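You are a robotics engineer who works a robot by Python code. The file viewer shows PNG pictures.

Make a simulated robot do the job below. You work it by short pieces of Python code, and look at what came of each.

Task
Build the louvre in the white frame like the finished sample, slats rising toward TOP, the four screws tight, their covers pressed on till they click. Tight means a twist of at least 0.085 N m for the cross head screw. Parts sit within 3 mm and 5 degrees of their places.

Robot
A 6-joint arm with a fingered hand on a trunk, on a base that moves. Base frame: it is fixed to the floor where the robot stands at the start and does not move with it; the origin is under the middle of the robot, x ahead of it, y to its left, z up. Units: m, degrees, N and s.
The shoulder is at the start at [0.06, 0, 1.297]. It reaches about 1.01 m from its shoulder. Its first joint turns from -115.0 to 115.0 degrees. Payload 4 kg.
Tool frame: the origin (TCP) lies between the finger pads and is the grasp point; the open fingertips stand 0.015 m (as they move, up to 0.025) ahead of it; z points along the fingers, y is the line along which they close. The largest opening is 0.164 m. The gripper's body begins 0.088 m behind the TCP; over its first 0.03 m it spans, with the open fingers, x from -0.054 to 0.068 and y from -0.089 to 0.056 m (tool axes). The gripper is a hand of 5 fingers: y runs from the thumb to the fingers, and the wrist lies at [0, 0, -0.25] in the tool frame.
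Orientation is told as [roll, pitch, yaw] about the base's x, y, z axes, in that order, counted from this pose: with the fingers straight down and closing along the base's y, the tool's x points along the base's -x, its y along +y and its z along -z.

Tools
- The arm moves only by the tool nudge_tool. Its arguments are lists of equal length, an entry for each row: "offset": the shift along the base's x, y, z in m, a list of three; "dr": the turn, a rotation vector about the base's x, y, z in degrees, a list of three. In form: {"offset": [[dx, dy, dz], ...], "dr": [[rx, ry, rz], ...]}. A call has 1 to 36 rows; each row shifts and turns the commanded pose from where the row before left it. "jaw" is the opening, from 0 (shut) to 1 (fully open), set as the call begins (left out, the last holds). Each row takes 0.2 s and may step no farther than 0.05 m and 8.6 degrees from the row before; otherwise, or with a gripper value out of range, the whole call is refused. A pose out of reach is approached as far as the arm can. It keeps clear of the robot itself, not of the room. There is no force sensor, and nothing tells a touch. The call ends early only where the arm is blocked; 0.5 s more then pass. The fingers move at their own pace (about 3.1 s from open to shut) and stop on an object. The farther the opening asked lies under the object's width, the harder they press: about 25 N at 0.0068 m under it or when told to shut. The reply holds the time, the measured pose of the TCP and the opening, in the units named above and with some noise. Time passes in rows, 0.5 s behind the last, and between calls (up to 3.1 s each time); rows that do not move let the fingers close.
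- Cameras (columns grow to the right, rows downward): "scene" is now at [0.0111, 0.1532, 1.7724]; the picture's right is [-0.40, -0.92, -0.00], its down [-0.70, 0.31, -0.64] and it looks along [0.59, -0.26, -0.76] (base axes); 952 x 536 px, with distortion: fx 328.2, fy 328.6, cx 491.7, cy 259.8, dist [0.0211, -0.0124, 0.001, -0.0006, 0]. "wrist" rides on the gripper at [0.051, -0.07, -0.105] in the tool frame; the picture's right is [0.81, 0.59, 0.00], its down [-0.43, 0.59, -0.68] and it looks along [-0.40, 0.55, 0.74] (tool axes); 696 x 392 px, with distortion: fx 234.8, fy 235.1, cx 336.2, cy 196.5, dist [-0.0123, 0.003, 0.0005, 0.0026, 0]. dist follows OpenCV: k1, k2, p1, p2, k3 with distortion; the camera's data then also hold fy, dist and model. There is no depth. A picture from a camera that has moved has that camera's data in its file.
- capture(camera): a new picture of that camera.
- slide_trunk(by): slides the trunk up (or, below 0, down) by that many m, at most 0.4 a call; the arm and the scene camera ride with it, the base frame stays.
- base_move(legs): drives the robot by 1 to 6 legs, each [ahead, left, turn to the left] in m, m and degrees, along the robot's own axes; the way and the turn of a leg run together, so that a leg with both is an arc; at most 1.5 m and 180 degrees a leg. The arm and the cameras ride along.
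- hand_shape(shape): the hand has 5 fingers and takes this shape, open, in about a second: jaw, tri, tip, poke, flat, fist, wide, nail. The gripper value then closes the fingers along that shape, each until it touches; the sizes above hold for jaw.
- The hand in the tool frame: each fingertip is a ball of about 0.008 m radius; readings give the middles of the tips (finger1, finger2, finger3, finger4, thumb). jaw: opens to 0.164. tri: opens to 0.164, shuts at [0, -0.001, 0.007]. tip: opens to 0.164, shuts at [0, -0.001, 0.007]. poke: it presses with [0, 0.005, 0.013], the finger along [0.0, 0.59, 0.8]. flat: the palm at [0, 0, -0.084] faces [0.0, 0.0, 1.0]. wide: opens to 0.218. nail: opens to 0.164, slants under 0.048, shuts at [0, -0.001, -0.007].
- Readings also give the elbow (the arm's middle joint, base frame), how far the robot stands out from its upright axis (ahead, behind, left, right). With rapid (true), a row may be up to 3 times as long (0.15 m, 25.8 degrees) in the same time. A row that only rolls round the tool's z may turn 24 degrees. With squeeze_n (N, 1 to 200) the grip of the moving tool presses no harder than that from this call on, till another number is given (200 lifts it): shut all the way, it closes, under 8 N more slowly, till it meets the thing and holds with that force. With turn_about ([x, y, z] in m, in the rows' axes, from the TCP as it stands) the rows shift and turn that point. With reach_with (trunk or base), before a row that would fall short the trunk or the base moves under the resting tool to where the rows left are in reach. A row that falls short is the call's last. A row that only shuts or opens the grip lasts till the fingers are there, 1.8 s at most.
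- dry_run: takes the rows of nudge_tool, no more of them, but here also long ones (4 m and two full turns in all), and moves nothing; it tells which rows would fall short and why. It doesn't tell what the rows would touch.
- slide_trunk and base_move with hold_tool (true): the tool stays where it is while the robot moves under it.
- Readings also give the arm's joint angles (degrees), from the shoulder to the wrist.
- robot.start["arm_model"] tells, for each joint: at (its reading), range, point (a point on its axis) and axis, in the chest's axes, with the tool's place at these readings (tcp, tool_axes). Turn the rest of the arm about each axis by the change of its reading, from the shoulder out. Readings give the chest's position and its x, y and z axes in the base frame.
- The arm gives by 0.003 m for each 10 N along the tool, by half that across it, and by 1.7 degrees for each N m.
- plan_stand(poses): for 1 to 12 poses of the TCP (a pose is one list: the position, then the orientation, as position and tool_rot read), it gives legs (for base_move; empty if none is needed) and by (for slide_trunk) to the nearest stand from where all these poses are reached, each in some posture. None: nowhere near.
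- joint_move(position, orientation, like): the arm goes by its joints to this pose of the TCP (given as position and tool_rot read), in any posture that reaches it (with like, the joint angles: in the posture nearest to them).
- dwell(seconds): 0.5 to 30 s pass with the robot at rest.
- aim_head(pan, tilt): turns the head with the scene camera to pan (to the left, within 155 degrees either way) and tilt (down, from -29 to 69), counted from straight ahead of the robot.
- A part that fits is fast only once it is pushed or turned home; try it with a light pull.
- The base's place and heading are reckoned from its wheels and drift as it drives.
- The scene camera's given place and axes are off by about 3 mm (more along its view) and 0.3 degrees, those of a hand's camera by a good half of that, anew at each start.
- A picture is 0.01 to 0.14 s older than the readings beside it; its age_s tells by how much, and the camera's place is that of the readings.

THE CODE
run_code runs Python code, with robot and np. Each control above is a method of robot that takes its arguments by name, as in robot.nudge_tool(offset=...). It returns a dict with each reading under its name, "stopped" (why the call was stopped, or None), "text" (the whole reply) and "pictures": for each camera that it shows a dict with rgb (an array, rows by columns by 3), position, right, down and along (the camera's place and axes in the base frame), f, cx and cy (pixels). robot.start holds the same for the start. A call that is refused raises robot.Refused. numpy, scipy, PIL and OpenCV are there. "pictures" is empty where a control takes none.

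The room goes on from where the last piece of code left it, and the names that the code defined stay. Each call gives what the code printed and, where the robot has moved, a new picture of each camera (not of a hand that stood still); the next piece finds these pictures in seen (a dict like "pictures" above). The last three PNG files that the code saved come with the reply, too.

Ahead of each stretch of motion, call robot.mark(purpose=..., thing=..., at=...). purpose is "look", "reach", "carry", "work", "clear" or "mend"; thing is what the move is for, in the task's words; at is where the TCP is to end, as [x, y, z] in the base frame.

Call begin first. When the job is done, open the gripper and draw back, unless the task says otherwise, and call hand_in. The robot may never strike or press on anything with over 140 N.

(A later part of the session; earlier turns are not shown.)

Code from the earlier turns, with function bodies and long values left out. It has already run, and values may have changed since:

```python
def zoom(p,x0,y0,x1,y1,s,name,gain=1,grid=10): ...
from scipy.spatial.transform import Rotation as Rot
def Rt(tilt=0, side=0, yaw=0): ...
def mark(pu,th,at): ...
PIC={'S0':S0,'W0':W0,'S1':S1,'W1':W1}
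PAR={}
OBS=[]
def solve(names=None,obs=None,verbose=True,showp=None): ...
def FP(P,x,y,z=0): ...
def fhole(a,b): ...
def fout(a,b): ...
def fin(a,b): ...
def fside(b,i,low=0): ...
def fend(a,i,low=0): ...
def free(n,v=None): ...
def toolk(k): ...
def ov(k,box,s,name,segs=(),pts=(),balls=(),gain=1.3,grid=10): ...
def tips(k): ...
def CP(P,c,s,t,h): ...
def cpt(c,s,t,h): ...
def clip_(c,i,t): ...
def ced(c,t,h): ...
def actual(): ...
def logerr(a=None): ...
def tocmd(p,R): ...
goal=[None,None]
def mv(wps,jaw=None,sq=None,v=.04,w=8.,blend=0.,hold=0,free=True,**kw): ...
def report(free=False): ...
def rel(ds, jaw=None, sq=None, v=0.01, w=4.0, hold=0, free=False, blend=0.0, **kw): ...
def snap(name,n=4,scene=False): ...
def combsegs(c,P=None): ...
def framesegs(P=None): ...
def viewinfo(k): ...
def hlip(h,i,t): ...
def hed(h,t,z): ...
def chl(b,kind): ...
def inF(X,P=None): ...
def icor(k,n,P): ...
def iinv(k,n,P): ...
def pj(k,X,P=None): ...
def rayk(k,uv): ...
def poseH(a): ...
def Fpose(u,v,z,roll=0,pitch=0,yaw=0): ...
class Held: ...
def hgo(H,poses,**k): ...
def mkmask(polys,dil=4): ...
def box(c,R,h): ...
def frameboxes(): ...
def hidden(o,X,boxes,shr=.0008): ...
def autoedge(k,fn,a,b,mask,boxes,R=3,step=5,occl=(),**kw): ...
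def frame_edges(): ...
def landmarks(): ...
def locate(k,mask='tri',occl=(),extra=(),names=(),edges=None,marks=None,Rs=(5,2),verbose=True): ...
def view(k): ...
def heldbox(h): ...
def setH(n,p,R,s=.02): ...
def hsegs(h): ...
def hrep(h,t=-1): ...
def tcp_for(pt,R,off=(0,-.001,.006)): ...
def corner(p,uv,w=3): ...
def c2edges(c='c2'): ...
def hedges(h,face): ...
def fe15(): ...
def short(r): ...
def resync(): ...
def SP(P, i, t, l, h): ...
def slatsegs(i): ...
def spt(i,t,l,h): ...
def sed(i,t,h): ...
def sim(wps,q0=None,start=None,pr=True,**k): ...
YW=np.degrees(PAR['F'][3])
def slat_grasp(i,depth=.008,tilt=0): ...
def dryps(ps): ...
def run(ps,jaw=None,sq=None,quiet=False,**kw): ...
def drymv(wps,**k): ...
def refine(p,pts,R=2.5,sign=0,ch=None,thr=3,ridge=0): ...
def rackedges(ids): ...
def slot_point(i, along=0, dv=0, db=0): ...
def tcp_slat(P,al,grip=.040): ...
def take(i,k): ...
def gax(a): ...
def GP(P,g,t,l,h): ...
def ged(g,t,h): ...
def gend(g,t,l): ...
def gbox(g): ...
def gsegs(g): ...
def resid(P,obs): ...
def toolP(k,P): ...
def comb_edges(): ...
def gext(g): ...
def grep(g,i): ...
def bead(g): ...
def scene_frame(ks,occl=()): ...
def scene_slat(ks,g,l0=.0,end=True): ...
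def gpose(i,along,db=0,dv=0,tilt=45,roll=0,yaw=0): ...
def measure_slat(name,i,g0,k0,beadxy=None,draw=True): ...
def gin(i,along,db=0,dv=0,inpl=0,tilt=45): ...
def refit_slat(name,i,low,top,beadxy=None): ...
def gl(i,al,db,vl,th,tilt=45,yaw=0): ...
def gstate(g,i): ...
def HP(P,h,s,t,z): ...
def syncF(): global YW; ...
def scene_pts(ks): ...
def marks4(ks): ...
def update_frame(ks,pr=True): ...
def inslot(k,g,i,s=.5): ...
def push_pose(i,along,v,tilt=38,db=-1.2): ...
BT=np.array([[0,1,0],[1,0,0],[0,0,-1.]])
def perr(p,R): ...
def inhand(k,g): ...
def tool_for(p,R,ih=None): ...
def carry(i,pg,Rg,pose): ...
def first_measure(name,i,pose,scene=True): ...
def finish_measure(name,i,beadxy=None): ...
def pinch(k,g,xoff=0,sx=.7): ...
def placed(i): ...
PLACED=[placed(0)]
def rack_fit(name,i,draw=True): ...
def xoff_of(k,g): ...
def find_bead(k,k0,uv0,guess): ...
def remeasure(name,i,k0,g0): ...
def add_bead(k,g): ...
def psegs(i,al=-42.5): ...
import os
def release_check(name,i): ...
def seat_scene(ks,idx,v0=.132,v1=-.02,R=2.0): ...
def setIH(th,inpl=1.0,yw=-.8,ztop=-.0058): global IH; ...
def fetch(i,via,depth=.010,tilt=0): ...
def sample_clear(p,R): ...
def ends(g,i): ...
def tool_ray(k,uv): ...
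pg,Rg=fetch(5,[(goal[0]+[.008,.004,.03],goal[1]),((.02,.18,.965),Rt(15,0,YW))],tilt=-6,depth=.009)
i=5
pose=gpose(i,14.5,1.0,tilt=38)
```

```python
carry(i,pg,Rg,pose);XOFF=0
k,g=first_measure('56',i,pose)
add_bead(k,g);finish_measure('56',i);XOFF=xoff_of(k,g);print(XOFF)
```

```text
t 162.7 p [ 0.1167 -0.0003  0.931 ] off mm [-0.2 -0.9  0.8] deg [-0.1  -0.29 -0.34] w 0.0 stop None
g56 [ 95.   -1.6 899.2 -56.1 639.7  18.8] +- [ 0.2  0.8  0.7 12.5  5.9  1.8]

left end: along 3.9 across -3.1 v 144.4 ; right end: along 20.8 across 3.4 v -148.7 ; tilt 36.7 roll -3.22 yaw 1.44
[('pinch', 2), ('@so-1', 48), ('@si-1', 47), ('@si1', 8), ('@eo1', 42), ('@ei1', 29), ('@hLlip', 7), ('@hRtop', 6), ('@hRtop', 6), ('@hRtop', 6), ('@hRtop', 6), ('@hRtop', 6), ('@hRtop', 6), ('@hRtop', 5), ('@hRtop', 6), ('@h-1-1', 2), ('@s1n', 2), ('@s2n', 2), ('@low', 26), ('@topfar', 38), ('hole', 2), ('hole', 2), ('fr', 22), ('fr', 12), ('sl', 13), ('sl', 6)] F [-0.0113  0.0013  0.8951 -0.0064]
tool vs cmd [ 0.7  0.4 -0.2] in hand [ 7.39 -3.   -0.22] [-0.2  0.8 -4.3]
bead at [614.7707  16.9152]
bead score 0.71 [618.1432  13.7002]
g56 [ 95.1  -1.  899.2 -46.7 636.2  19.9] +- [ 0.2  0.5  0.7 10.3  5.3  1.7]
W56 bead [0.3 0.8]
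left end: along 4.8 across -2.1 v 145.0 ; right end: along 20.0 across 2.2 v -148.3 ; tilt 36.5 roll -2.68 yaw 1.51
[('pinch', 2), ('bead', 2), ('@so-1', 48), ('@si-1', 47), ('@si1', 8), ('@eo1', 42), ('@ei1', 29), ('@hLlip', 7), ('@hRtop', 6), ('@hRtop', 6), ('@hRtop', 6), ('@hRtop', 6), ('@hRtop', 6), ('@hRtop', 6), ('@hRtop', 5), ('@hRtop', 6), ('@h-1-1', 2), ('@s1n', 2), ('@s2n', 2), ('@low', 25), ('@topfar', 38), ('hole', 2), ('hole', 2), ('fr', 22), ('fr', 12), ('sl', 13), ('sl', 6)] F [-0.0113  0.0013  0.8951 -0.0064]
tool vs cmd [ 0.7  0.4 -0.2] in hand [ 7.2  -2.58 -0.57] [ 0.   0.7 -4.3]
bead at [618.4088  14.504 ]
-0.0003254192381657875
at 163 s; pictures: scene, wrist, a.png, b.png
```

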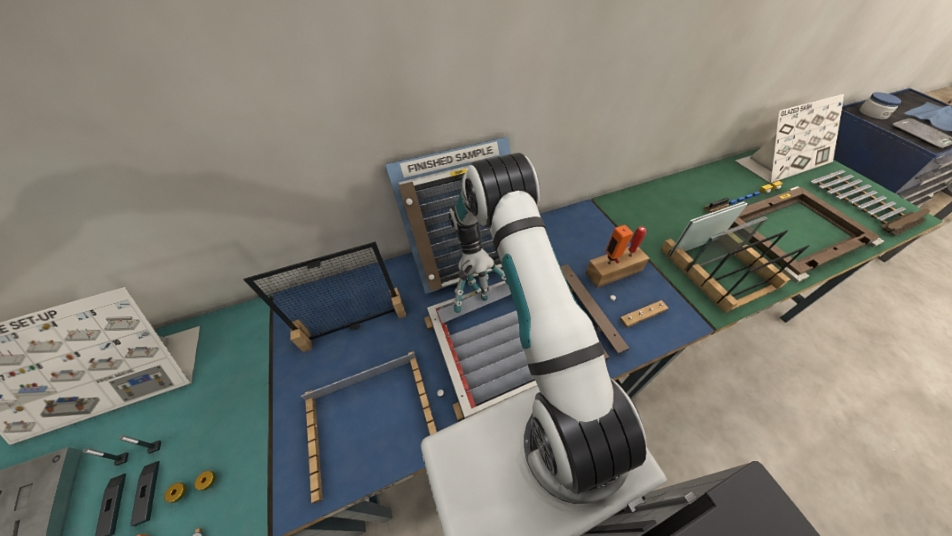

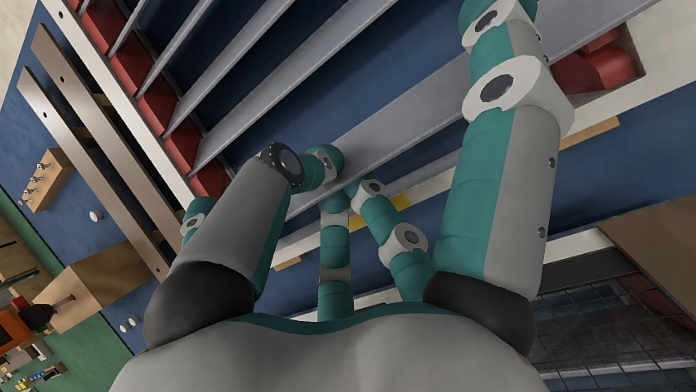

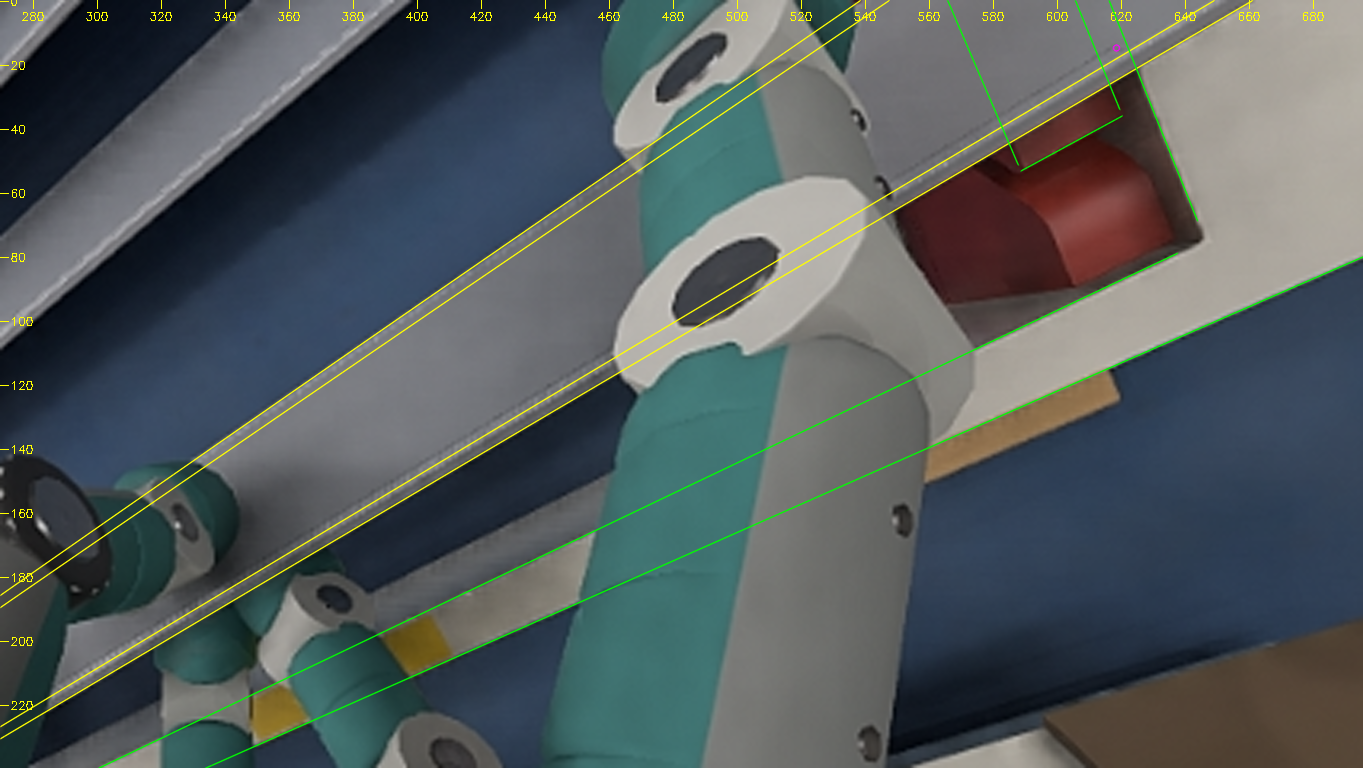

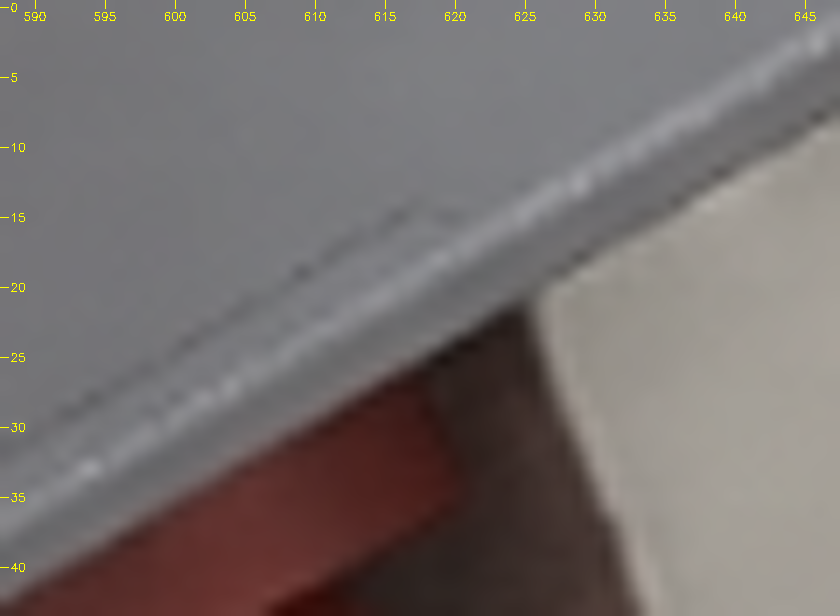

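```python
H=Held(PAR[g][:3].copy(),gax(PAR[g]),k);print(sample_clear(*H.tool(*gpose(i,12,-1,tilt=38.5))))
hgo(H,[gpose(i,12.5,-.8,.4,tilt=38.5),gpose(i,10.5,-1.1,.4,tilt=38.5)],v=.003,w=1.3,hold=2)
k,g=remeasure('57',i,k,g)
```

```text
[31. 18. 15. 23. 19.]
t 164.6 p [0.117  0.0003 0.9266] off mm [-0.8 -0.7  0.3] deg [-0.05  0.05  0.5 ] w 0.0 stop None
bead score 0.68 [619.834   14.4392]
g57 [ 94.4   0.7 896.1 -15.4 677.4  -4.8] +- [ 0.2  0.7  0.7 12.7  5.9  1.6]

left end: along 8.0 across -3.0 v 146.9 ; right end: along 11.5 across -0.1 v -146.8 ; tilt 38.8 roll -0.88 yaw 0.09
[('pinch', 2), ('@so-1', 51), ('@si-1', 47), ('@si1', 6), ('@eo1', 44), ('@ei1', 27), ('@hRtop', 6), ('@hRtop', 6), ('@hRtop', 6), ('@hRtop', 6), ('@hRtop', 6), ('@hRtop', 6), ('@hRtop', 5), ('@hRtop', 6), ('@h-1-1', 2), ('@s1n', 2), ('@s2n', 2), ('@s2f', 2), ('@low', 25), ('@topfar', 39), ('hole', 2), ('hole', 2), ('fr', 22), ('fr', 12), ('sl', 13), ('sl', 5)] F [-0.0113  0.0013  0.8951 -0.0063]
tool vs cmd [ 0.7  0.6 -1.2] in hand [ 7.52 -3.01  0.13] [ 0.1  0.7 -4.2]
bead at [615.5132  18.12  ]
at 165 s; pictures: scene, wrist, a.png, b.png
```

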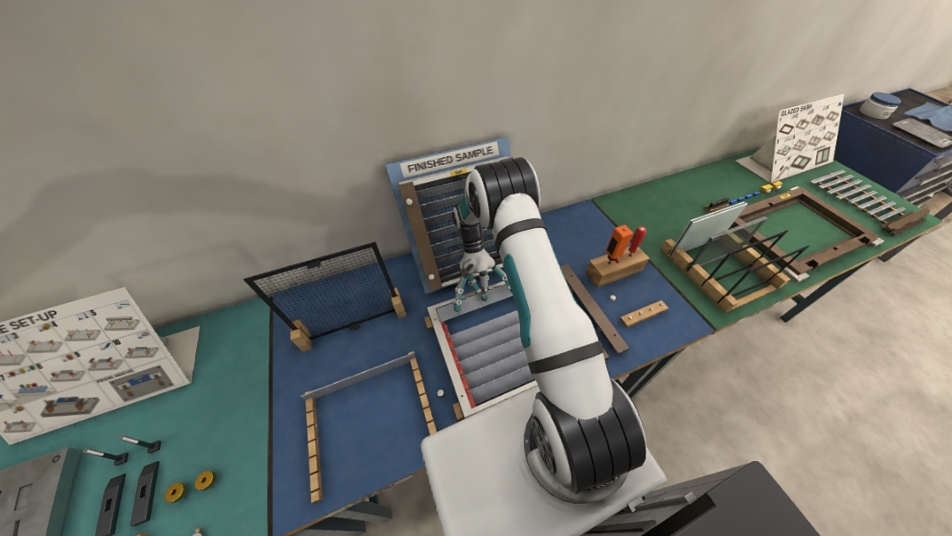

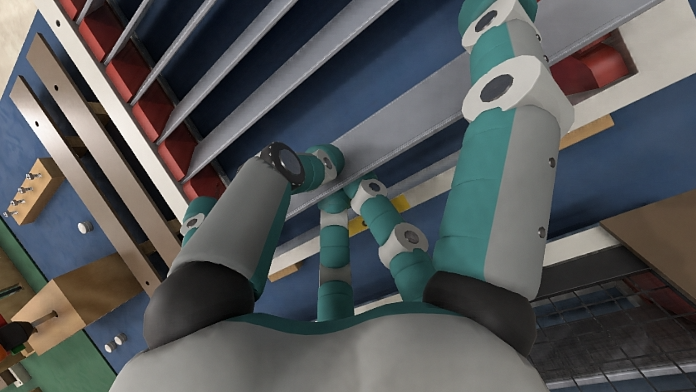

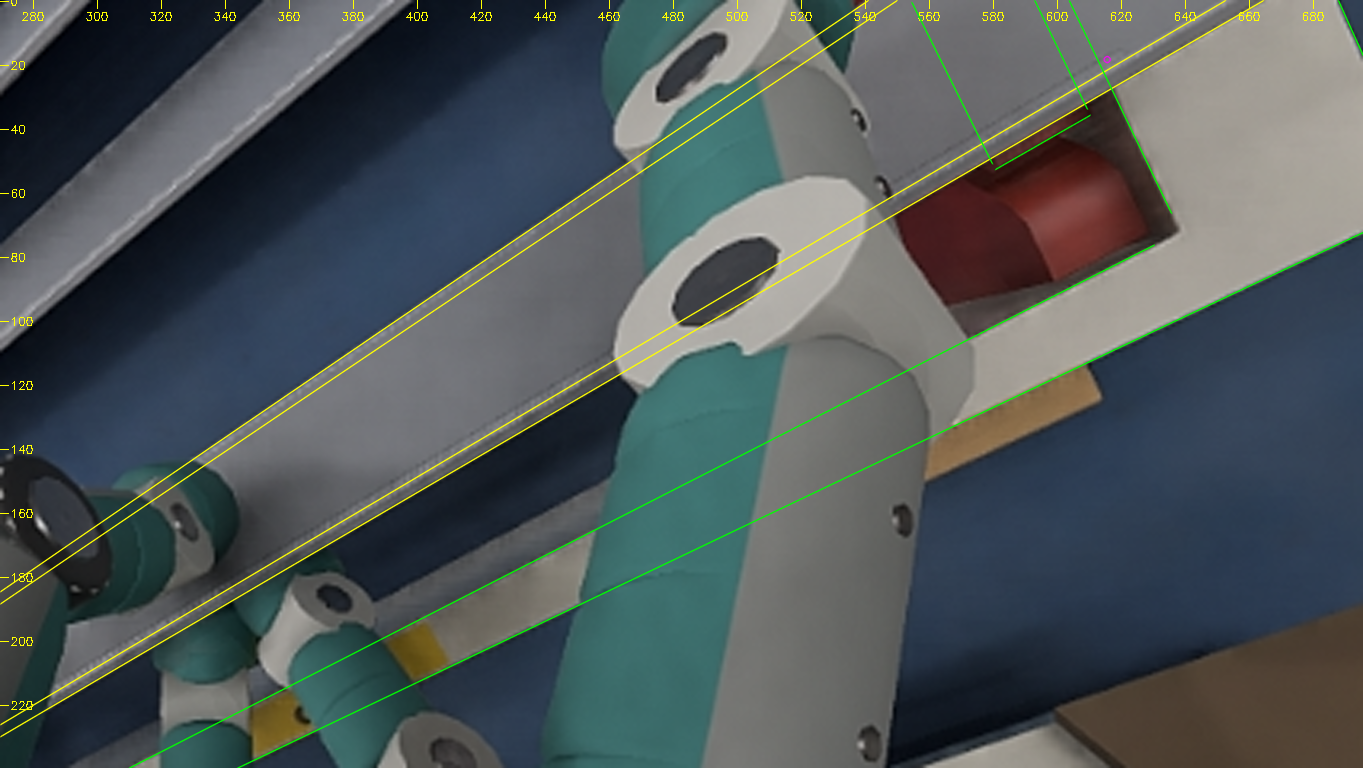

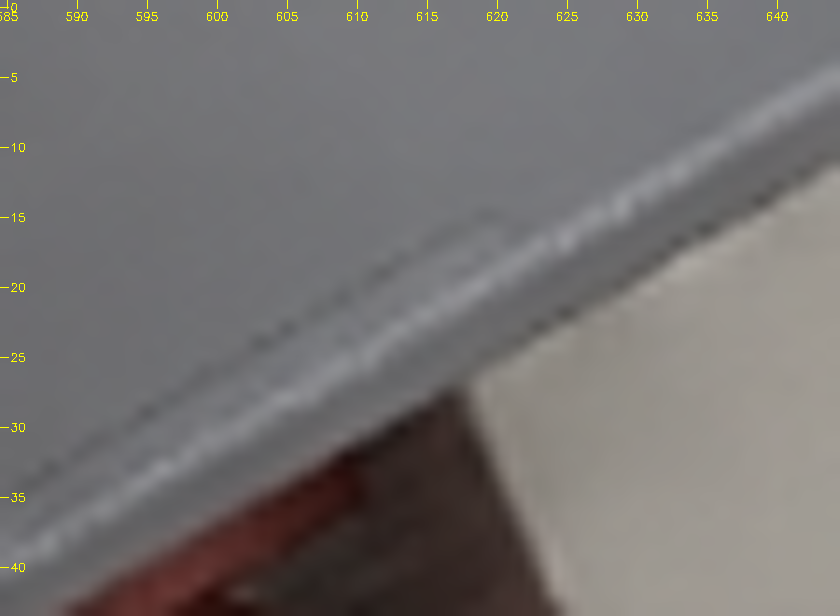

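```python
finish_measure('57',i,(619.8,14.6));XOFF=xoff_of(k,g);print(XOFF)
zoom(PIC['S57'],420,270,550,380,9,'c.png',gain=1.2);os.remove('a.png');os.remove('b.png')
```

```text
g57 [ 94.7  -0.1 895.6  30.  664.8  -3.1] +- [ 0.2  0.6  0.7 12.9  5.9  1.6]
W57 pinch 0.2/0.6 | S57 sl -0.5/0.2 | S57 sl 0.7/0.4
left end: along 12.4 across 1.3 v 146.1 ; right end: along 6.8 across -5.6 v -147.5 ; tilt 38.1 roll 1.72 yaw 0.18
[('bead', 2), ('pinch', 2), ('@so-1', 51), ('@si-1', 47), ('@si1', 6), ('@eo1', 44), ('@ei1', 27), ('@hRtop', 6), ('@hRtop', 6), ('@hRtop', 6), ('@hRtop', 6), ('@hRtop', 6), ('@hRtop', 6), ('@hRtop', 5), ('@hRtop', 6), ('@h-1-1', 2), ('@s1n', 2), ('@s2n', 2), ('@s2f', 2), ('@low', 25), ('@topfar', 40), ('hole', 2), ('hole', 2), ('fr', 22), ('fr', 12), ('sl', 13), ('sl', 7)] F [-0.0113  0.0013  0.8951 -0.0063]
tool vs cmd [ 0.7  0.6 -1.2] in hand [ 6.84 -0.94 -1.44] [-2.1  0.7 -4.1]
bead at [620.051  15.022]
0.0015322835716340358
at 165 s; pictures: c.png
```

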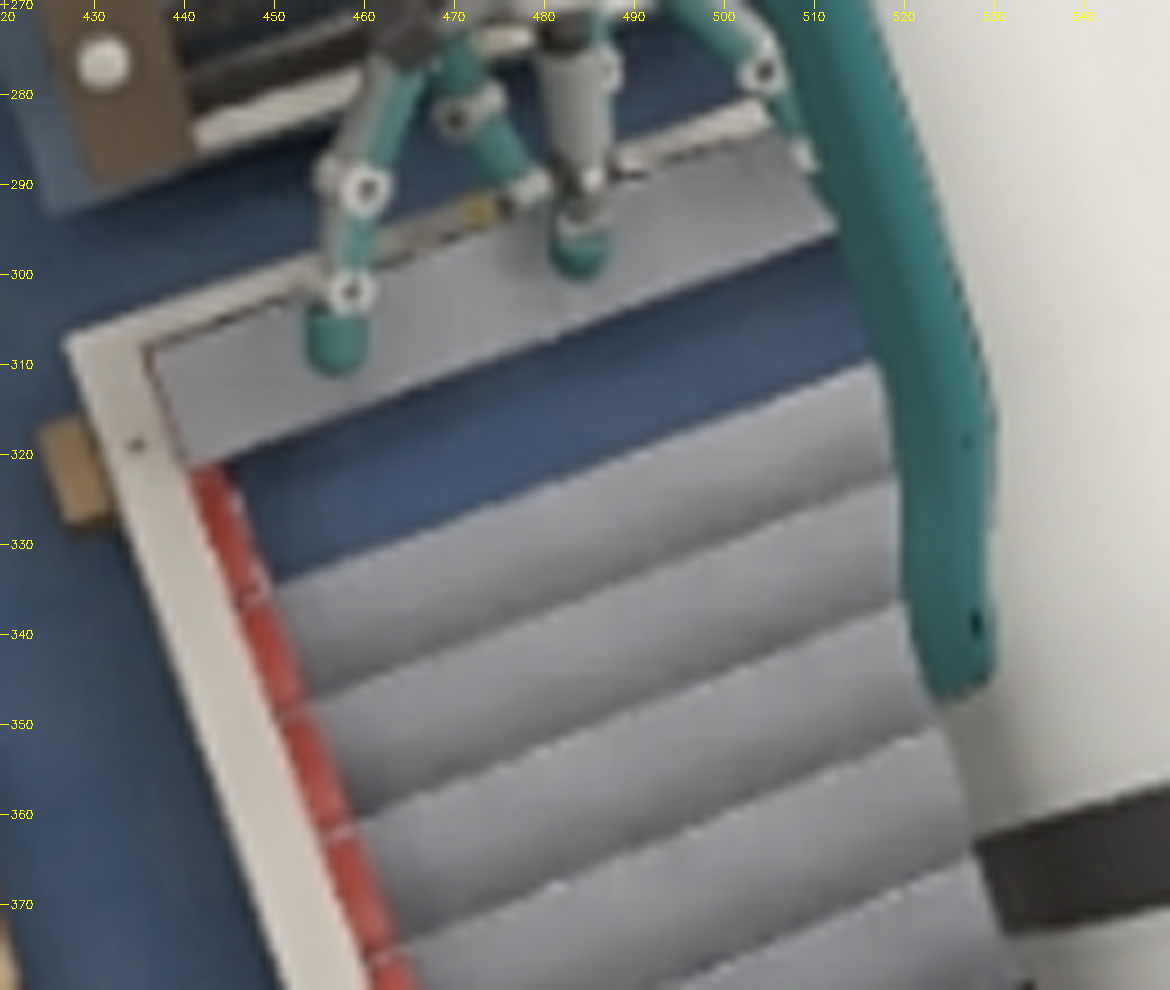

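```python
def refit(name,i,xoff,sx=.7,droptop=True):
    k='W'+name;g='g'+name;ks='S'+name;pinch(k,g,xoff,sx)
    sl=[o for o in OBS if o[1]==ks and o[5]=='sl']
    obs=[o for o in OBS if o[1] in(k,ks) and not(droptop and len(sl)>1 and o is sl[1])]
    solve(['v'+k,'vS'+name,g],obs,showp=[g]);grep(g,i)
    p,R=viewinfo(k);print('in hand',np.round(Rot.from_matrix(R.T@gax(PAR[g])@BT).as_rotvec(degrees=True),2),np.round(R.T@(GP(PAR,g,0,0,1)-p)*1e3,1),'xoff %.2f'%(xoff_of(k,g)*1e3))
refit('56',i,0);refit('57',i,0)
ov('S57',(420,270,530,340),11,'c.png',segs=gsegs(g),gain=1.1)
for kk in ['W39','W45','W51','W56','W57']: print(kk,np.array(PIC[kk]['reading']['fingertips'])[[1,2,4]].ravel()*1e3)
```

```text
g56 [ 95.   -0.6 899.  -53.4 638.5  19.4] +- [ 0.2  0.6  0.8 12.1  5.7  1.7]
W56 bead [0.2 0.9] | W56 pinch -0.9/0.4
left end: along 4.0 across -2.9 v 145.4 ; right end: along 20.4 across 2.9 v -147.8 ; tilt 36.6 roll -3.06 yaw 1.47
in hand [ 7.32 -2.88 -0.34] [ 0.7  0.8 -4.2] xoff -0.93
g57 [ 94.4   1.5 895.9  -3.3 673.8  -4.2] +- [ 0.2  0.5  0.7 11.5  5.6  1.6]
W57 pinch -0.8/0.4
left end: along 9.0 across -1.9 v 147.7 ; right end: along 10.2 across -1.7 v -146.0 ; tilt 38.6 roll -0.19 yaw 0.12
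in hand [ 7.33 -2.46 -0.3 ] [ 0.5  0.7 -4.1] xoff -0.84
W39 [ 5.4  6.8  6.9 -5.3  6.3  6.7  0.6 -6.   4.8]
W45 [ 4.5  5.8  8.4 -6.7  6.7  6.6 -0.2 -5.9  5.4]
W51 [ 7.   8.2  8.8 -4.7  7.1  6.4  0.1 -5.1  5.9]
W56 [ 4.1  4.8  8.7 -7.3  5.6  5.8  0.  -6.8  5.7]
W57 [ 4.1  4.8  8.7 -7.3  5.6  5.8  0.  -6.8  5.7]
at 165 s; pictures: c.png
```

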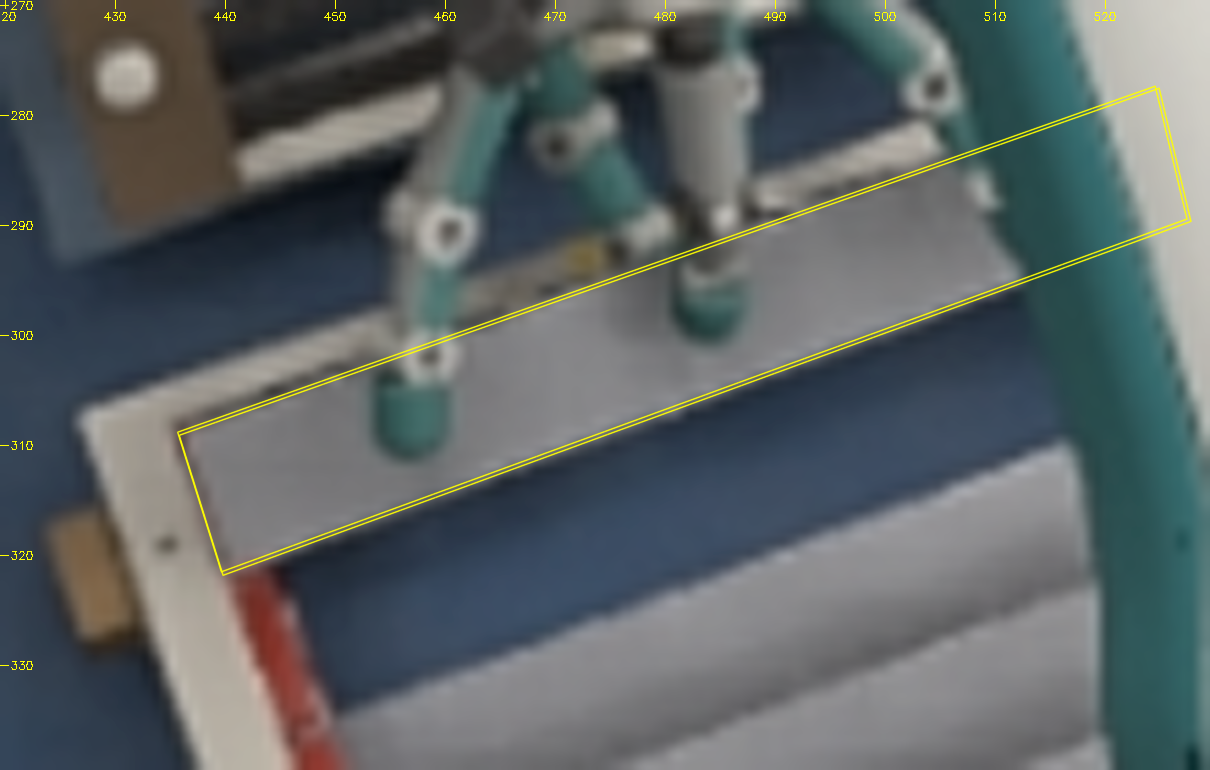

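```python
XOFF=-.0007
H=Held(PAR[g][:3].copy(),gax(PAR[g]),k)
mark('work','slat 6',H.tool(*gin(i,-20,-.8,tilt=39))[0])
hgo(H,[gin(i,6,-1.6,.3,tilt=38.8),gin(i,-1,-1.7,.3,tilt=39),gin(i,-9,-1.7,.2,tilt=39.8)],v=[.003,.004,.005],w=.6,hold=1)
k,g=remeasure('58',i,k,g);refit('58',i,XOFF);os.remove('b.png')
```

```text
t 166.5 p [0.1044 0.0002 0.9128] off mm [-0.8 -0.2  1. ] deg [ 0.31  0.18 -0.21] w 0.0 stop None
bead score 0.67 [621.6597  12.568 ]
g58 [ 81.2   0.1 883.1  11.4 680.4  -9.6] +- [ 0.2  0.7  0.7 11.6  5.6  1.6]
W58 @si1 0.6/0.1 | W58 @hLtop -0.9/0.1
left end: along -7.2 across -0.8 v 146.2 ; right end: along -10.3 across -2.4 v -147.5 ; tilt 39.0 roll 0.66 yaw -0.19
[('pinch', 2), ('@so-1', 54), ('@si-1', 48), ('@si1', 14), ('@eo1', 44), ('@ei1', 43), ('@hLtop', 4), ('@hLtop', 4), ('@hLlip', 7), ('@hRtop', 5), ('@hRtop', 6), ('@hRtop', 6), ('@hRtop', 6), ('@hRtop', 6), ('@hRtop', 6), ('@hRtop', 6), ('@hRtop', 6), ('@hRtop', 6), ('@h-1-1', 2), ('@s1n', 2), ('@s2n', 2), ('@low', 25), ('@topfar', 37), ('hole', 2), ('hole', 2), ('fr', 22), ('fr', 12), ('sl', 13), ('sl', 8)] F [-0.0114  0.0013  0.8951 -0.0063]
tool vs cmd [ 0.4 -0.3 -1. ] in hand [ 6.35 -2.13 -0.6 ] [ 0.2  0.3 -4.4]
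bead at [621.8112  13.4827]
g58 [ 81.1  -0.3 883.   -5.6 685.7 -10. ] +- [ 0.2  0.8  0.7 13.5  5.9  1.7]
W58 @si1 0.6/0.1 | W58 @hLtop -0.9/0.1
left end: along -9.1 across -2.5 v 145.8 ; right end: along -8.7 across -0.6 v -147.9 ; tilt 39.3 roll -0.32 yaw -0.22
in hand [ 6.64 -2.91 -0.  ] [ 0.3  0.5 -4.2] xoff -0.70
at 166 s; pictures: scene, wrist, a.png
```

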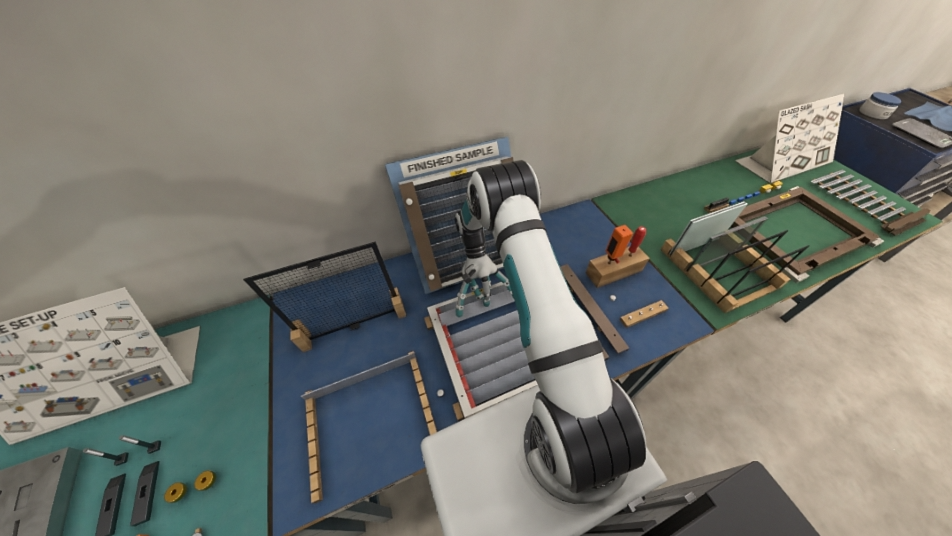

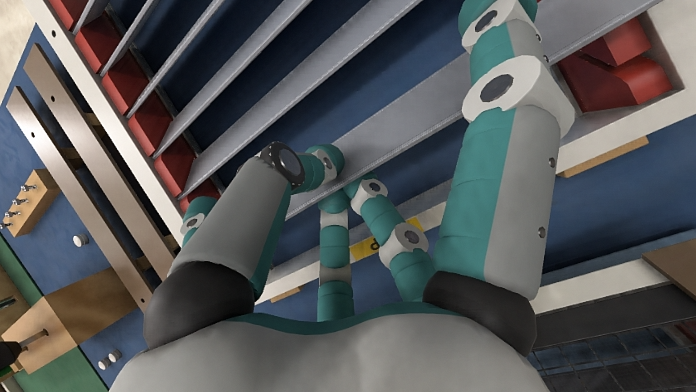

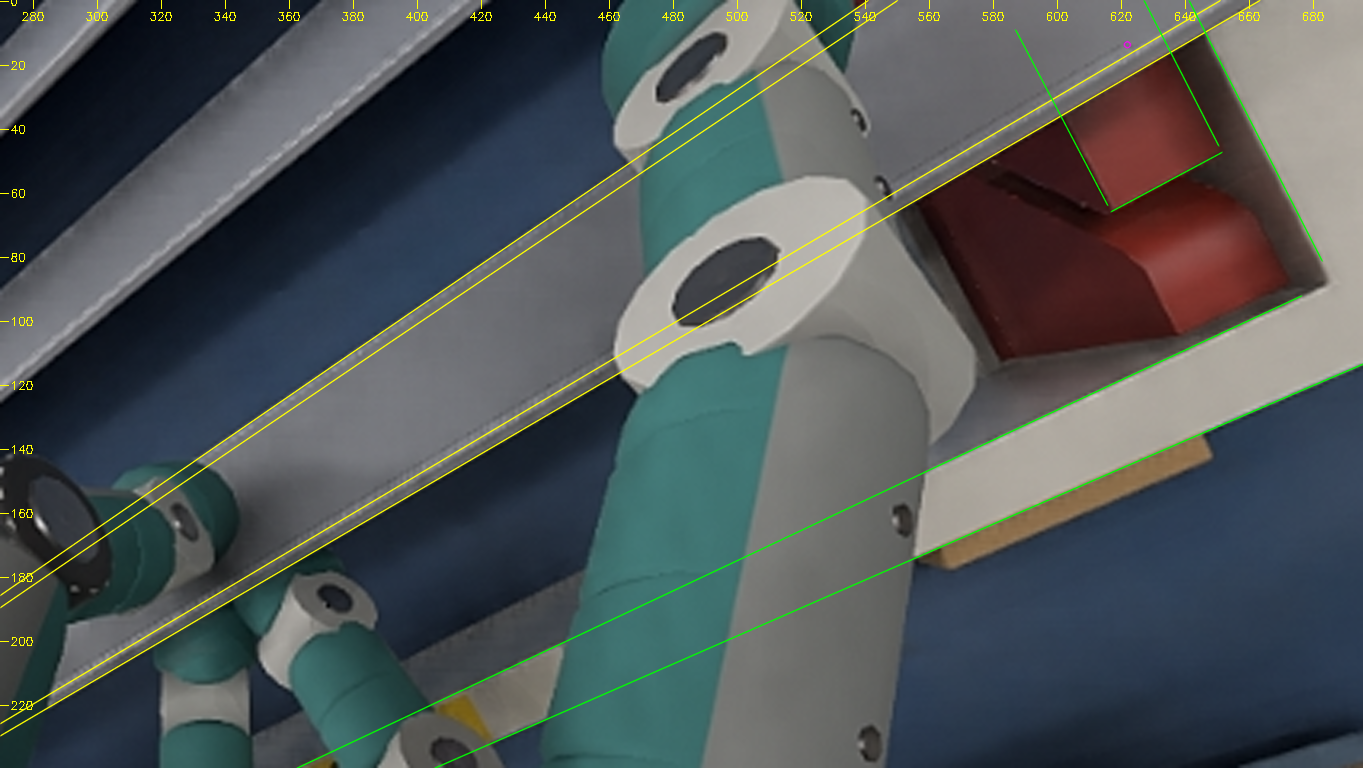

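```python
def wall_clear(p,R,op=False):
    # far fingers (y,z,r) against the far wall's rim
    J=np.array([[14.5,6,8],[28,-4,9],[37.5,-35,10],[36,-90,11]] if op else [[6.8,6.9,8],[22,-2,9],[34,-33,10],[35,-90,11]])*1e-3
    best=[]
    for a,b in zip(J[:-1],J[1:]):
        m=9
        for t in np.linspace(0,1,12):
            y,z,r=a+t*(b-a);X=inF(p+R@[0,y,z]);dx=max(.158-X[0],X[0]-.170,0);dz=max(X[2],0);m=min(m,np.hypot(dx,dz)-r)
        best.append(m)
    return np.round(np.array(best)*1e3,1)
finish_measure('58',i,(621.7,12.7));os.remove('a.png');os.remove('b.png');refit('58',i,XOFF)
H=Held(PAR[g][:3].copy(),gax(PAR[g]),k)
for al,db,tl in[(-9,-1.6,39.3),(-15,-2,40),(-19,-2.3,40),(-19,-2.3,41),(-22,-2.6,40)]:
    T_=H.tool(*gin(i,al,db,0,tilt=tl));print(al,tl,sample_clear(*T_),wall_clear(*T_),wall_clear(*T_,True))
```

```text
g58 [ 81.2   0.1 883.1  12.8 679.8  -9.3] +- [ 0.2  0.5  0.7 11.2  5.4  1.6]
W58 @si1 0.6/0.1 | W58 @hLtop -0.9/0.1
left end: along -7.1 across -0.6 v 146.2 ; right end: along -10.3 across -2.6 v -147.5 ; tilt 39.0 roll 0.73 yaw -0.17
[('bead', 2), ('pinch', 2), ('@so-1', 54), ('@si-1', 48), ('@si1', 14), ('@eo1', 44), ('@ei1', 43), ('@hLtop', 4), ('@hLtop', 4), ('@hLlip', 7), ('@hRtop', 5), ('@hRtop', 6), ('@hRtop', 6), ('@hRtop', 6), ('@hRtop', 6), ('@hRtop', 6), ('@hRtop', 6), ('@hRtop', 6), ('@hRtop', 6), ('@h-1-1', 2), ('@s1n', 2), ('@s2n', 2), ('@low', 25), ('@topfar', 36), ('hole', 2), ('hole', 2), ('fr', 22), ('fr', 12), ('sl', 13), ('sl', 8)] F [-0.0114  0.0013  0.8951 -0.0063]
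tool vs cmd [ 0.4 -0.3 -1. ] in hand [ 6.32 -2.08 -0.66] [ 0.1  0.3 -4.4]
bead at [621.9844  13.2721]
g58 [ 81.2   0.6 882.9   4.4 682.6  -9.6] +- [ 0.2  0.5  0.7 11.3  5.4  1.6]
W58 @si1 0.6/0.1 | W58 @hLtop -0.9/0.1 | W58 pinch -0.7/0.3
left end: along -8.1 across -1.6 v 146.8 ; right end: along -9.7 across -1.8 v -146.9 ; tilt 39.1 roll 0.25 yaw -0.19
in hand [ 6.47 -2.46 -0.37] [ 0.9  0.4 -4.2] xoff -1.40
-9 39.3 [35. 20. 16. 24. 18.] [14.1  8.9 16.1] [ 7.8  4.9 15.9]
-15 40 [35. 20. 16. 22. 16.] [17.   6.6 10.7] [10.8  3.  10.4]
-19 40 [36. 21. 17. 23. 16.] [19.5  5.5  7.7] [13.4  2.2  7.4]
-19 41 [35. 19. 14. 20. 12.] [19.2  4.3  6.4] [13.1  1.   6.1]
-22 40 [37. 22. 17. 24. 17.] [21.4  4.6  5.7] [15.3  1.5  5.1]
at 166 s; pictures: none, as the robot has not moved
```

```python
XOFF=-.001
hgo(H,[gin(i,-14,-2.1,0,tilt=39.6),gin(i,-19.5,-2.7,0,tilt=39.8)],v=[.004,.004],w=.6,hold=1)
k,g=remeasure('59',i,k,g);refit('59',i,XOFF);os.remove('b.png')
```

```text
t 168.0 p [0.097  0.0014 0.9042] off mm [-1.4  1.5  0.7] deg [ 0.02  0.06 -0.21] w 0.0 stop None
bead score 0.80 [621.4942  12.3621]
g59 [ 74.    2.  876.6   1.7 725.3  -5.7] +- [0.2 0.4 0.7 9.2 5.3 1.6]
W59 bead [0.3 0.7] | W59 @si-1 -0.5/0.0
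left end: along -18.3 across -0.7 v 148.2 ; right end: along -18.6 across -1.1 v -145.5 ; tilt 41.6 roll 0.10 yaw 0.02
[('pinch', 2), ('bead', 2), ('@so-1', 57), ('@si-1', 51), ('@si1', 4), ('@eo1', 41), ('@ei1', 40), ('@hLlip', 7), ('@hRtop', 6), ('@hRtop', 5), ('@hRtop', 6), ('@hRtop', 6), ('@hRtop', 6), ('@hRtop', 6), ('@hRtop', 6), ('@hRtop', 6), ('@hRtop', 6), ('@hRtop', 6), ('@s1n', 2), ('@s2f', 2), ('@low', 26), ('@topfar', 38), ('hole', 2), ('hole', 2), ('fr', 22), ('fr', 12), ('sl', 13), ('sl', 8)] F [-0.0113  0.0011  0.895  -0.0061]
tool vs cmd [ 0.7  1.3 -0.2] in hand [ 8.25 -2.47 -0.54] [ 0.6  0.5 -4.6]
bead at [621.8247  13.0658]
g59 [ 73.9   2.4 876.3  -2.2 728.1  -5.8] +- [ 0.2  0.5  0.9 11.8  5.8  1.6]
W59 bead [0.2 0.8] | W59 @si-1 -0.5/0.0 | W59 pinch -0.9/0.2
left end: along -19.0 across -1.3 v 148.7 ; right end: along -18.5 across -0.9 v -145.0 ; tilt 41.7 roll -0.13 yaw 0.02
in hand [ 8.41 -2.64 -0.4 ] [ 1.1  0.7 -4.2] xoff -1.51
at 168 s; pictures: scene, wrist, a.png
```

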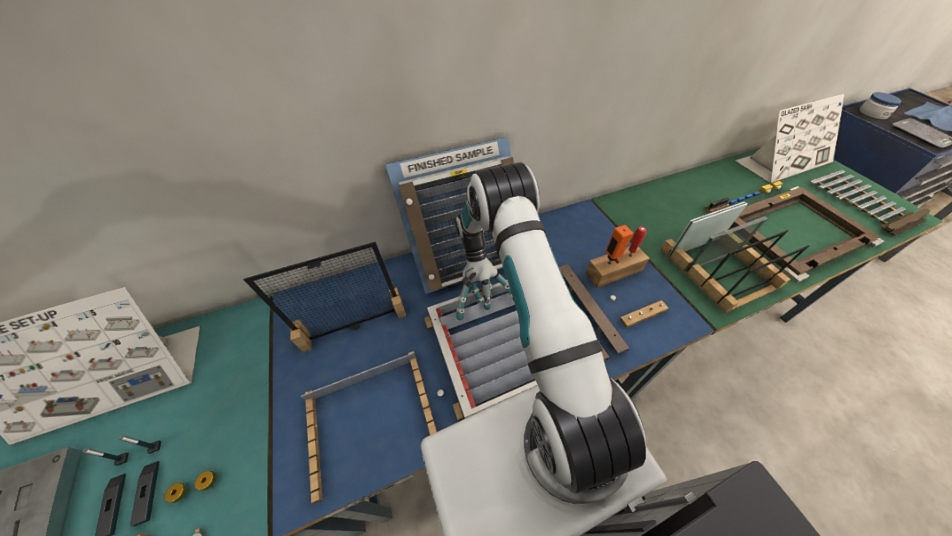

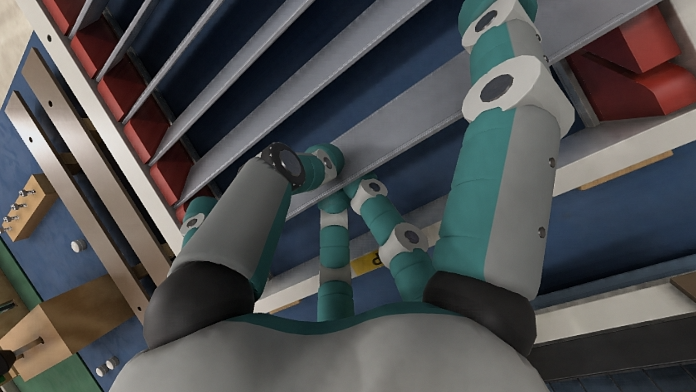

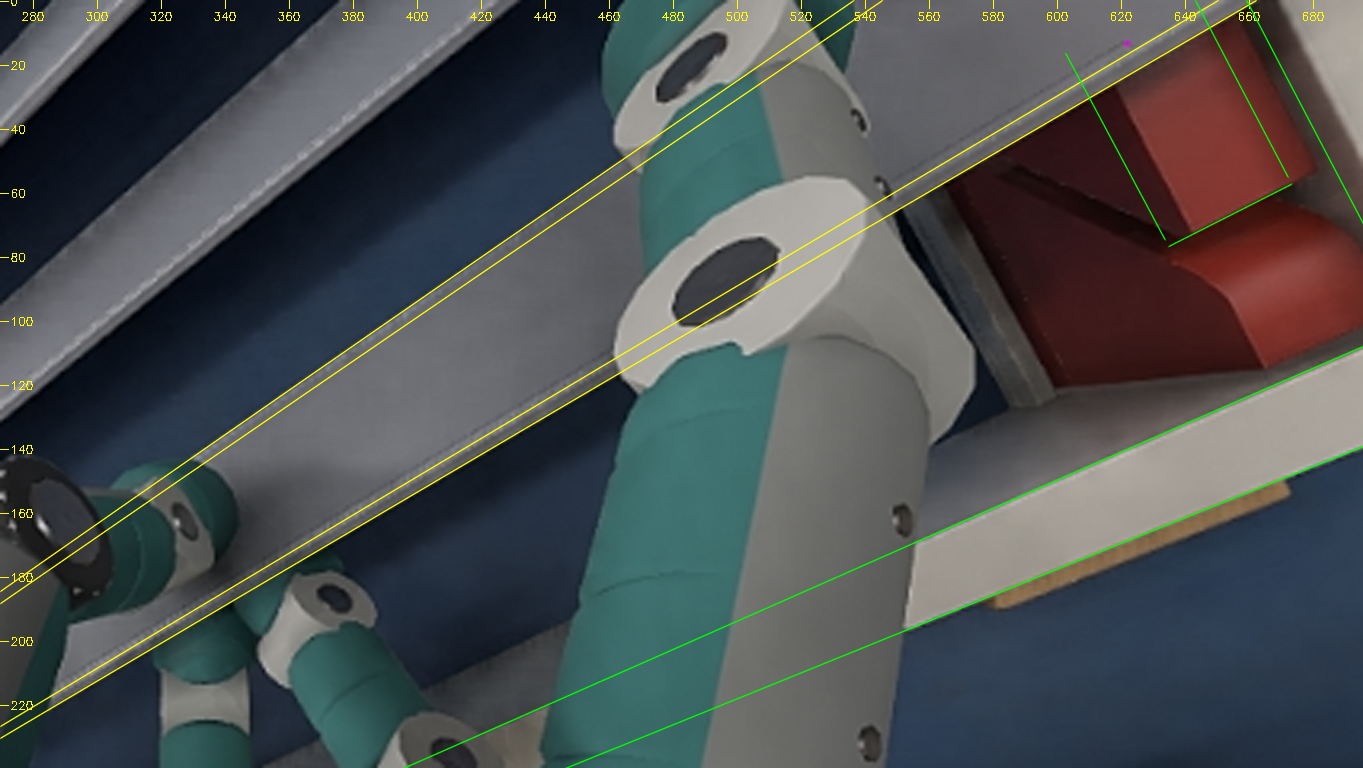

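```python
release_check('60',5);seat_scene('S60',[3,4,5]);zoom(PIC['S60'],420,270,550,380,9,'c.png',gain=1.2)
```

```text
t 169.7 p [ 0.097  -0.0001  0.9039] err mm [-1.  -0.3 -0.6] deg [-0.19 -0.1  -0.08] w 0.0178
slat 3 top edge along: left -0.3 mid -0.6 right -0.9 n 35 rms 0.15
slat 4 top edge along: left -0.8 mid -0.4 right -0.1 n 40 rms 0.27
slat 5 top edge along: left -0.6 mid -0.4 right -0.2 n 30 rms 0.20
at 170 s; pictures: scene, wrist, a.png, c.png
```

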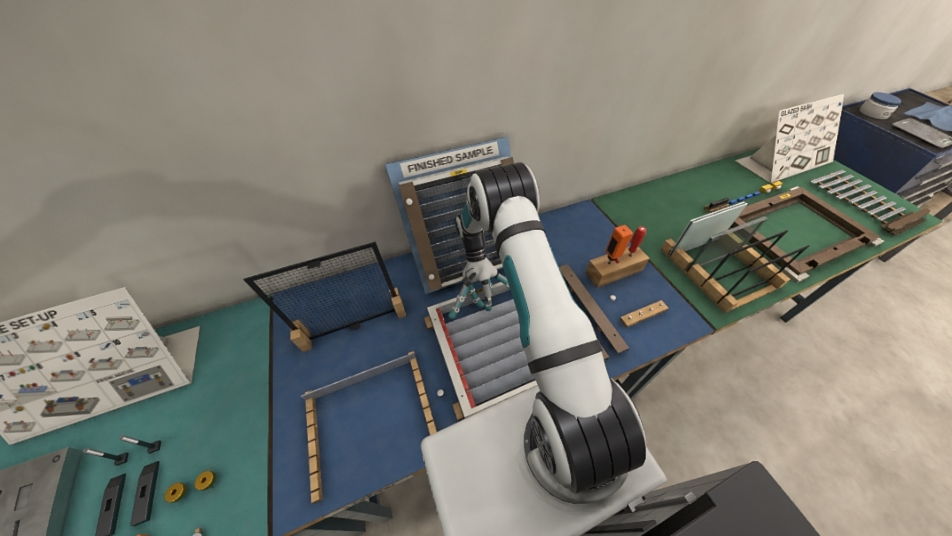

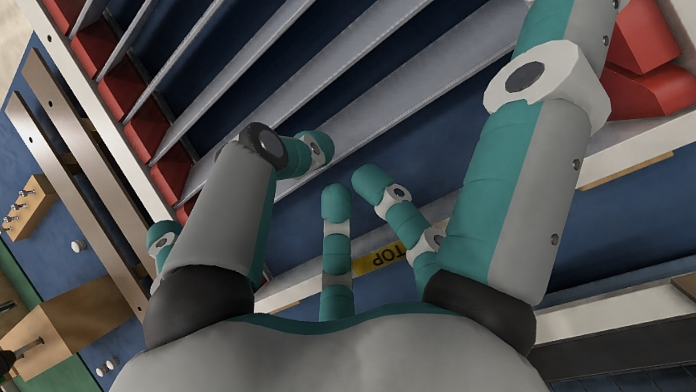

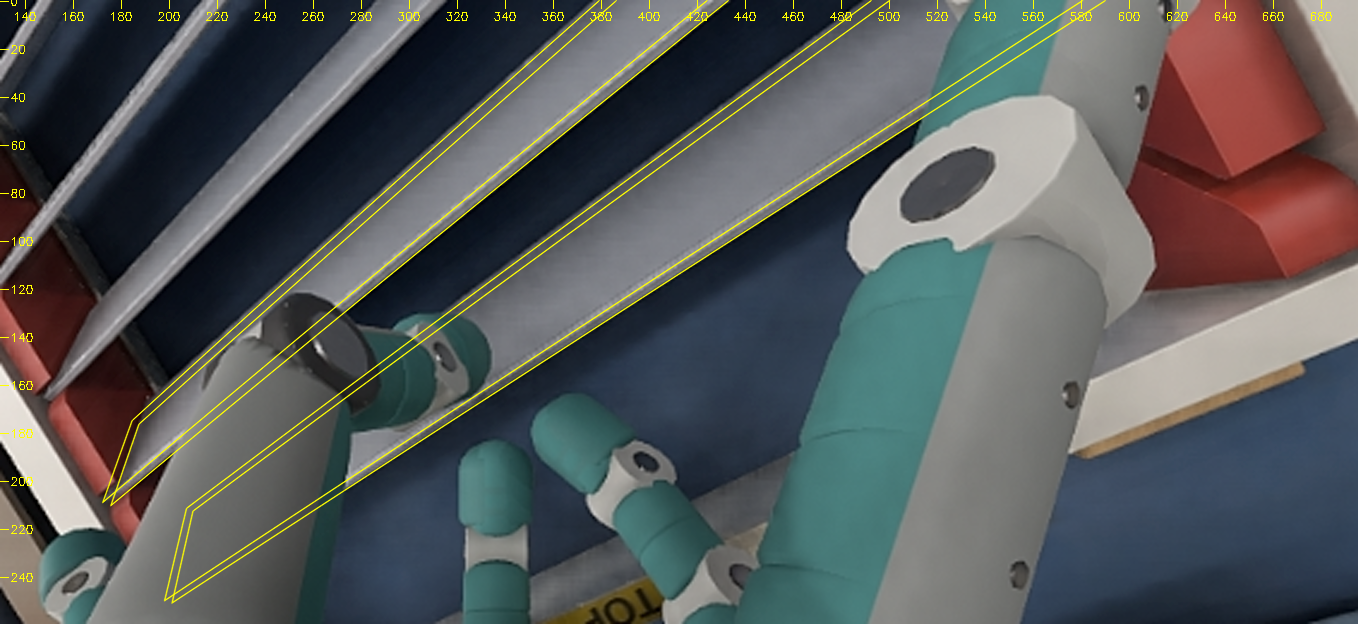

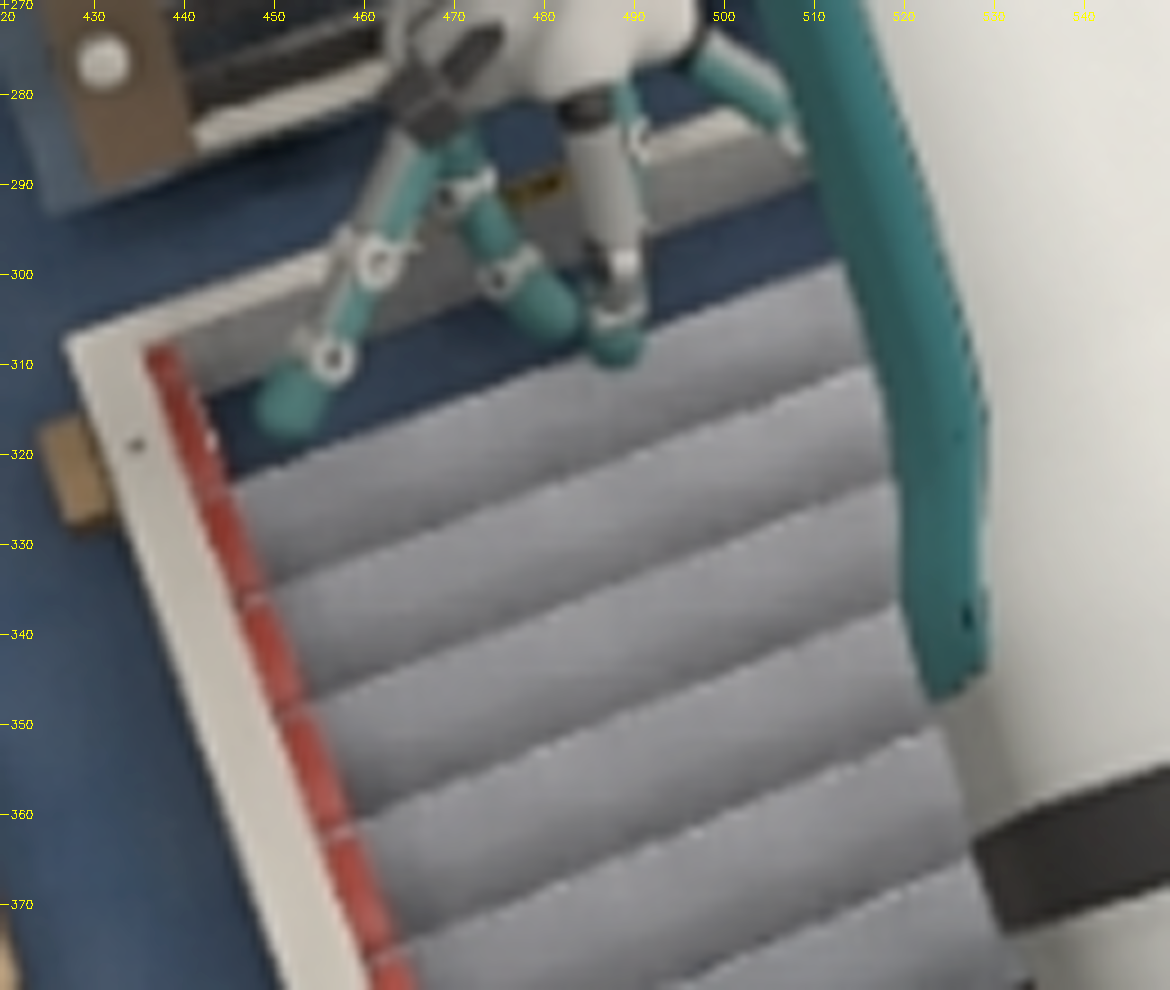

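```python
PLACED.append(placed(5))
setIH(8,-.5,-.5,ztop=-.004)
for tl in(22,25,28,31):
    for al,db in[(11,3),(8,-1),(-6,-1.7)]:
        T_=tool_for(*gpose(6,al,db,tilt=tl));print(tl,al,np.round(T_[0],4),sample_clear(*T_),wall_clear(*T_),wall_clear(*T_,True))
print(slat_grasp(6,.009,-6)[0])
```

```text
22 11 [0.1471 0.0002 0.9355] [26. 24. 36. 57. 74.] [24.1 29.5 60.6] [23.1 32.  63.3]
22 8 [0.1478 0.0002 0.9305] [23. 21. 33. 54. 71.] [19.2 24.9 56.5] [18.2 27.9 59.3]
22 -6 [0.1384 0.0003 0.9201] [26. 25. 36. 58. 75.] [ 9.1 12.8 43.1] [ 7.8 14.6 45.7]
25 11 [0.1489 0.0002 0.9347] [21. 17. 26. 46. 59.] [23.1 28.1 59.4] [21.8 30.7 62. ]
25 8 [0.1496 0.0002 0.9298] [18. 14. 23. 43. 56.] [18.2 23.7 55.4] [17.  26.8 58.2]
25 -6 [0.1402 0.0003 0.9194] [21. 18. 27. 46. 59.] [ 7.9 11.1 41.7] [ 6.4 13.1 44.4]
28 11 [0.1507 0.0002 0.9339] [16. 10. 17. 34. 43.] [22.1 26.8 58.1] [20.5 29.5 60.8]
28 8 [0.1514 0.0002 0.929 ] [13.  7. 14. 31. 41.] [17.1 22.6 54.3] [15.7 25.7 57.2]
28 -6 [0.142  0.0002 0.9186] [16. 11. 17. 34. 44.] [ 6.8  9.5 40.5] [ 5.  11.9 43.2]
31 11 [0.1525 0.0002 0.933 ] [11.  3.  7. 22. 28.] [21.  25.5 56.9] [19.2 28.3 59.6]
31 8 [0.1532 0.0002 0.928 ] [ 8.  0.  4. 19. 25.] [16.  21.5 53.3] [14.5 24.7 56.2]
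31 -6 [0.1438 0.0002 0.9177] [12.  4.  8. 23. 29.] [ 5.6  8.  39.3] [ 3.4 10.7 42.2]
[0.0333 0.3919 0.8933]
at 170 s; pictures: none, as the robot has not moved
```

```python
pg,Rg=fetch(6,[(goal[0]+[.002,.004,.03],goal[1]),((.055,.18,.965),Rt(12,0,YW))],tilt=-6,depth=.009)
snap('61',scene=True);
i=6;pose=gpose(i,11,4,tilt=24);print(sample_clear(*tool_for(*pose)),tool_for(*pose)[0])
```

```text
t 173.3 p [0.0335 0.3934 0.8908] off mm [ 0.2  1.5 -2.5] deg [-0.1   0.14 -0.27] w 0.0176 stop None
[[0.0995, -0.0311, -0.0005], [0.0057, 0.0073, 0.0068], [-0.0055, 0.0068, 0.0078], [-0.0933, -0.03, 0.0031], [0.0009, -0.005, 0.0056]]
[24. 21. 30. 50. 65.] [0.1476 0.0002 0.9357]
at 176 s; pictures: scene, wrist
```

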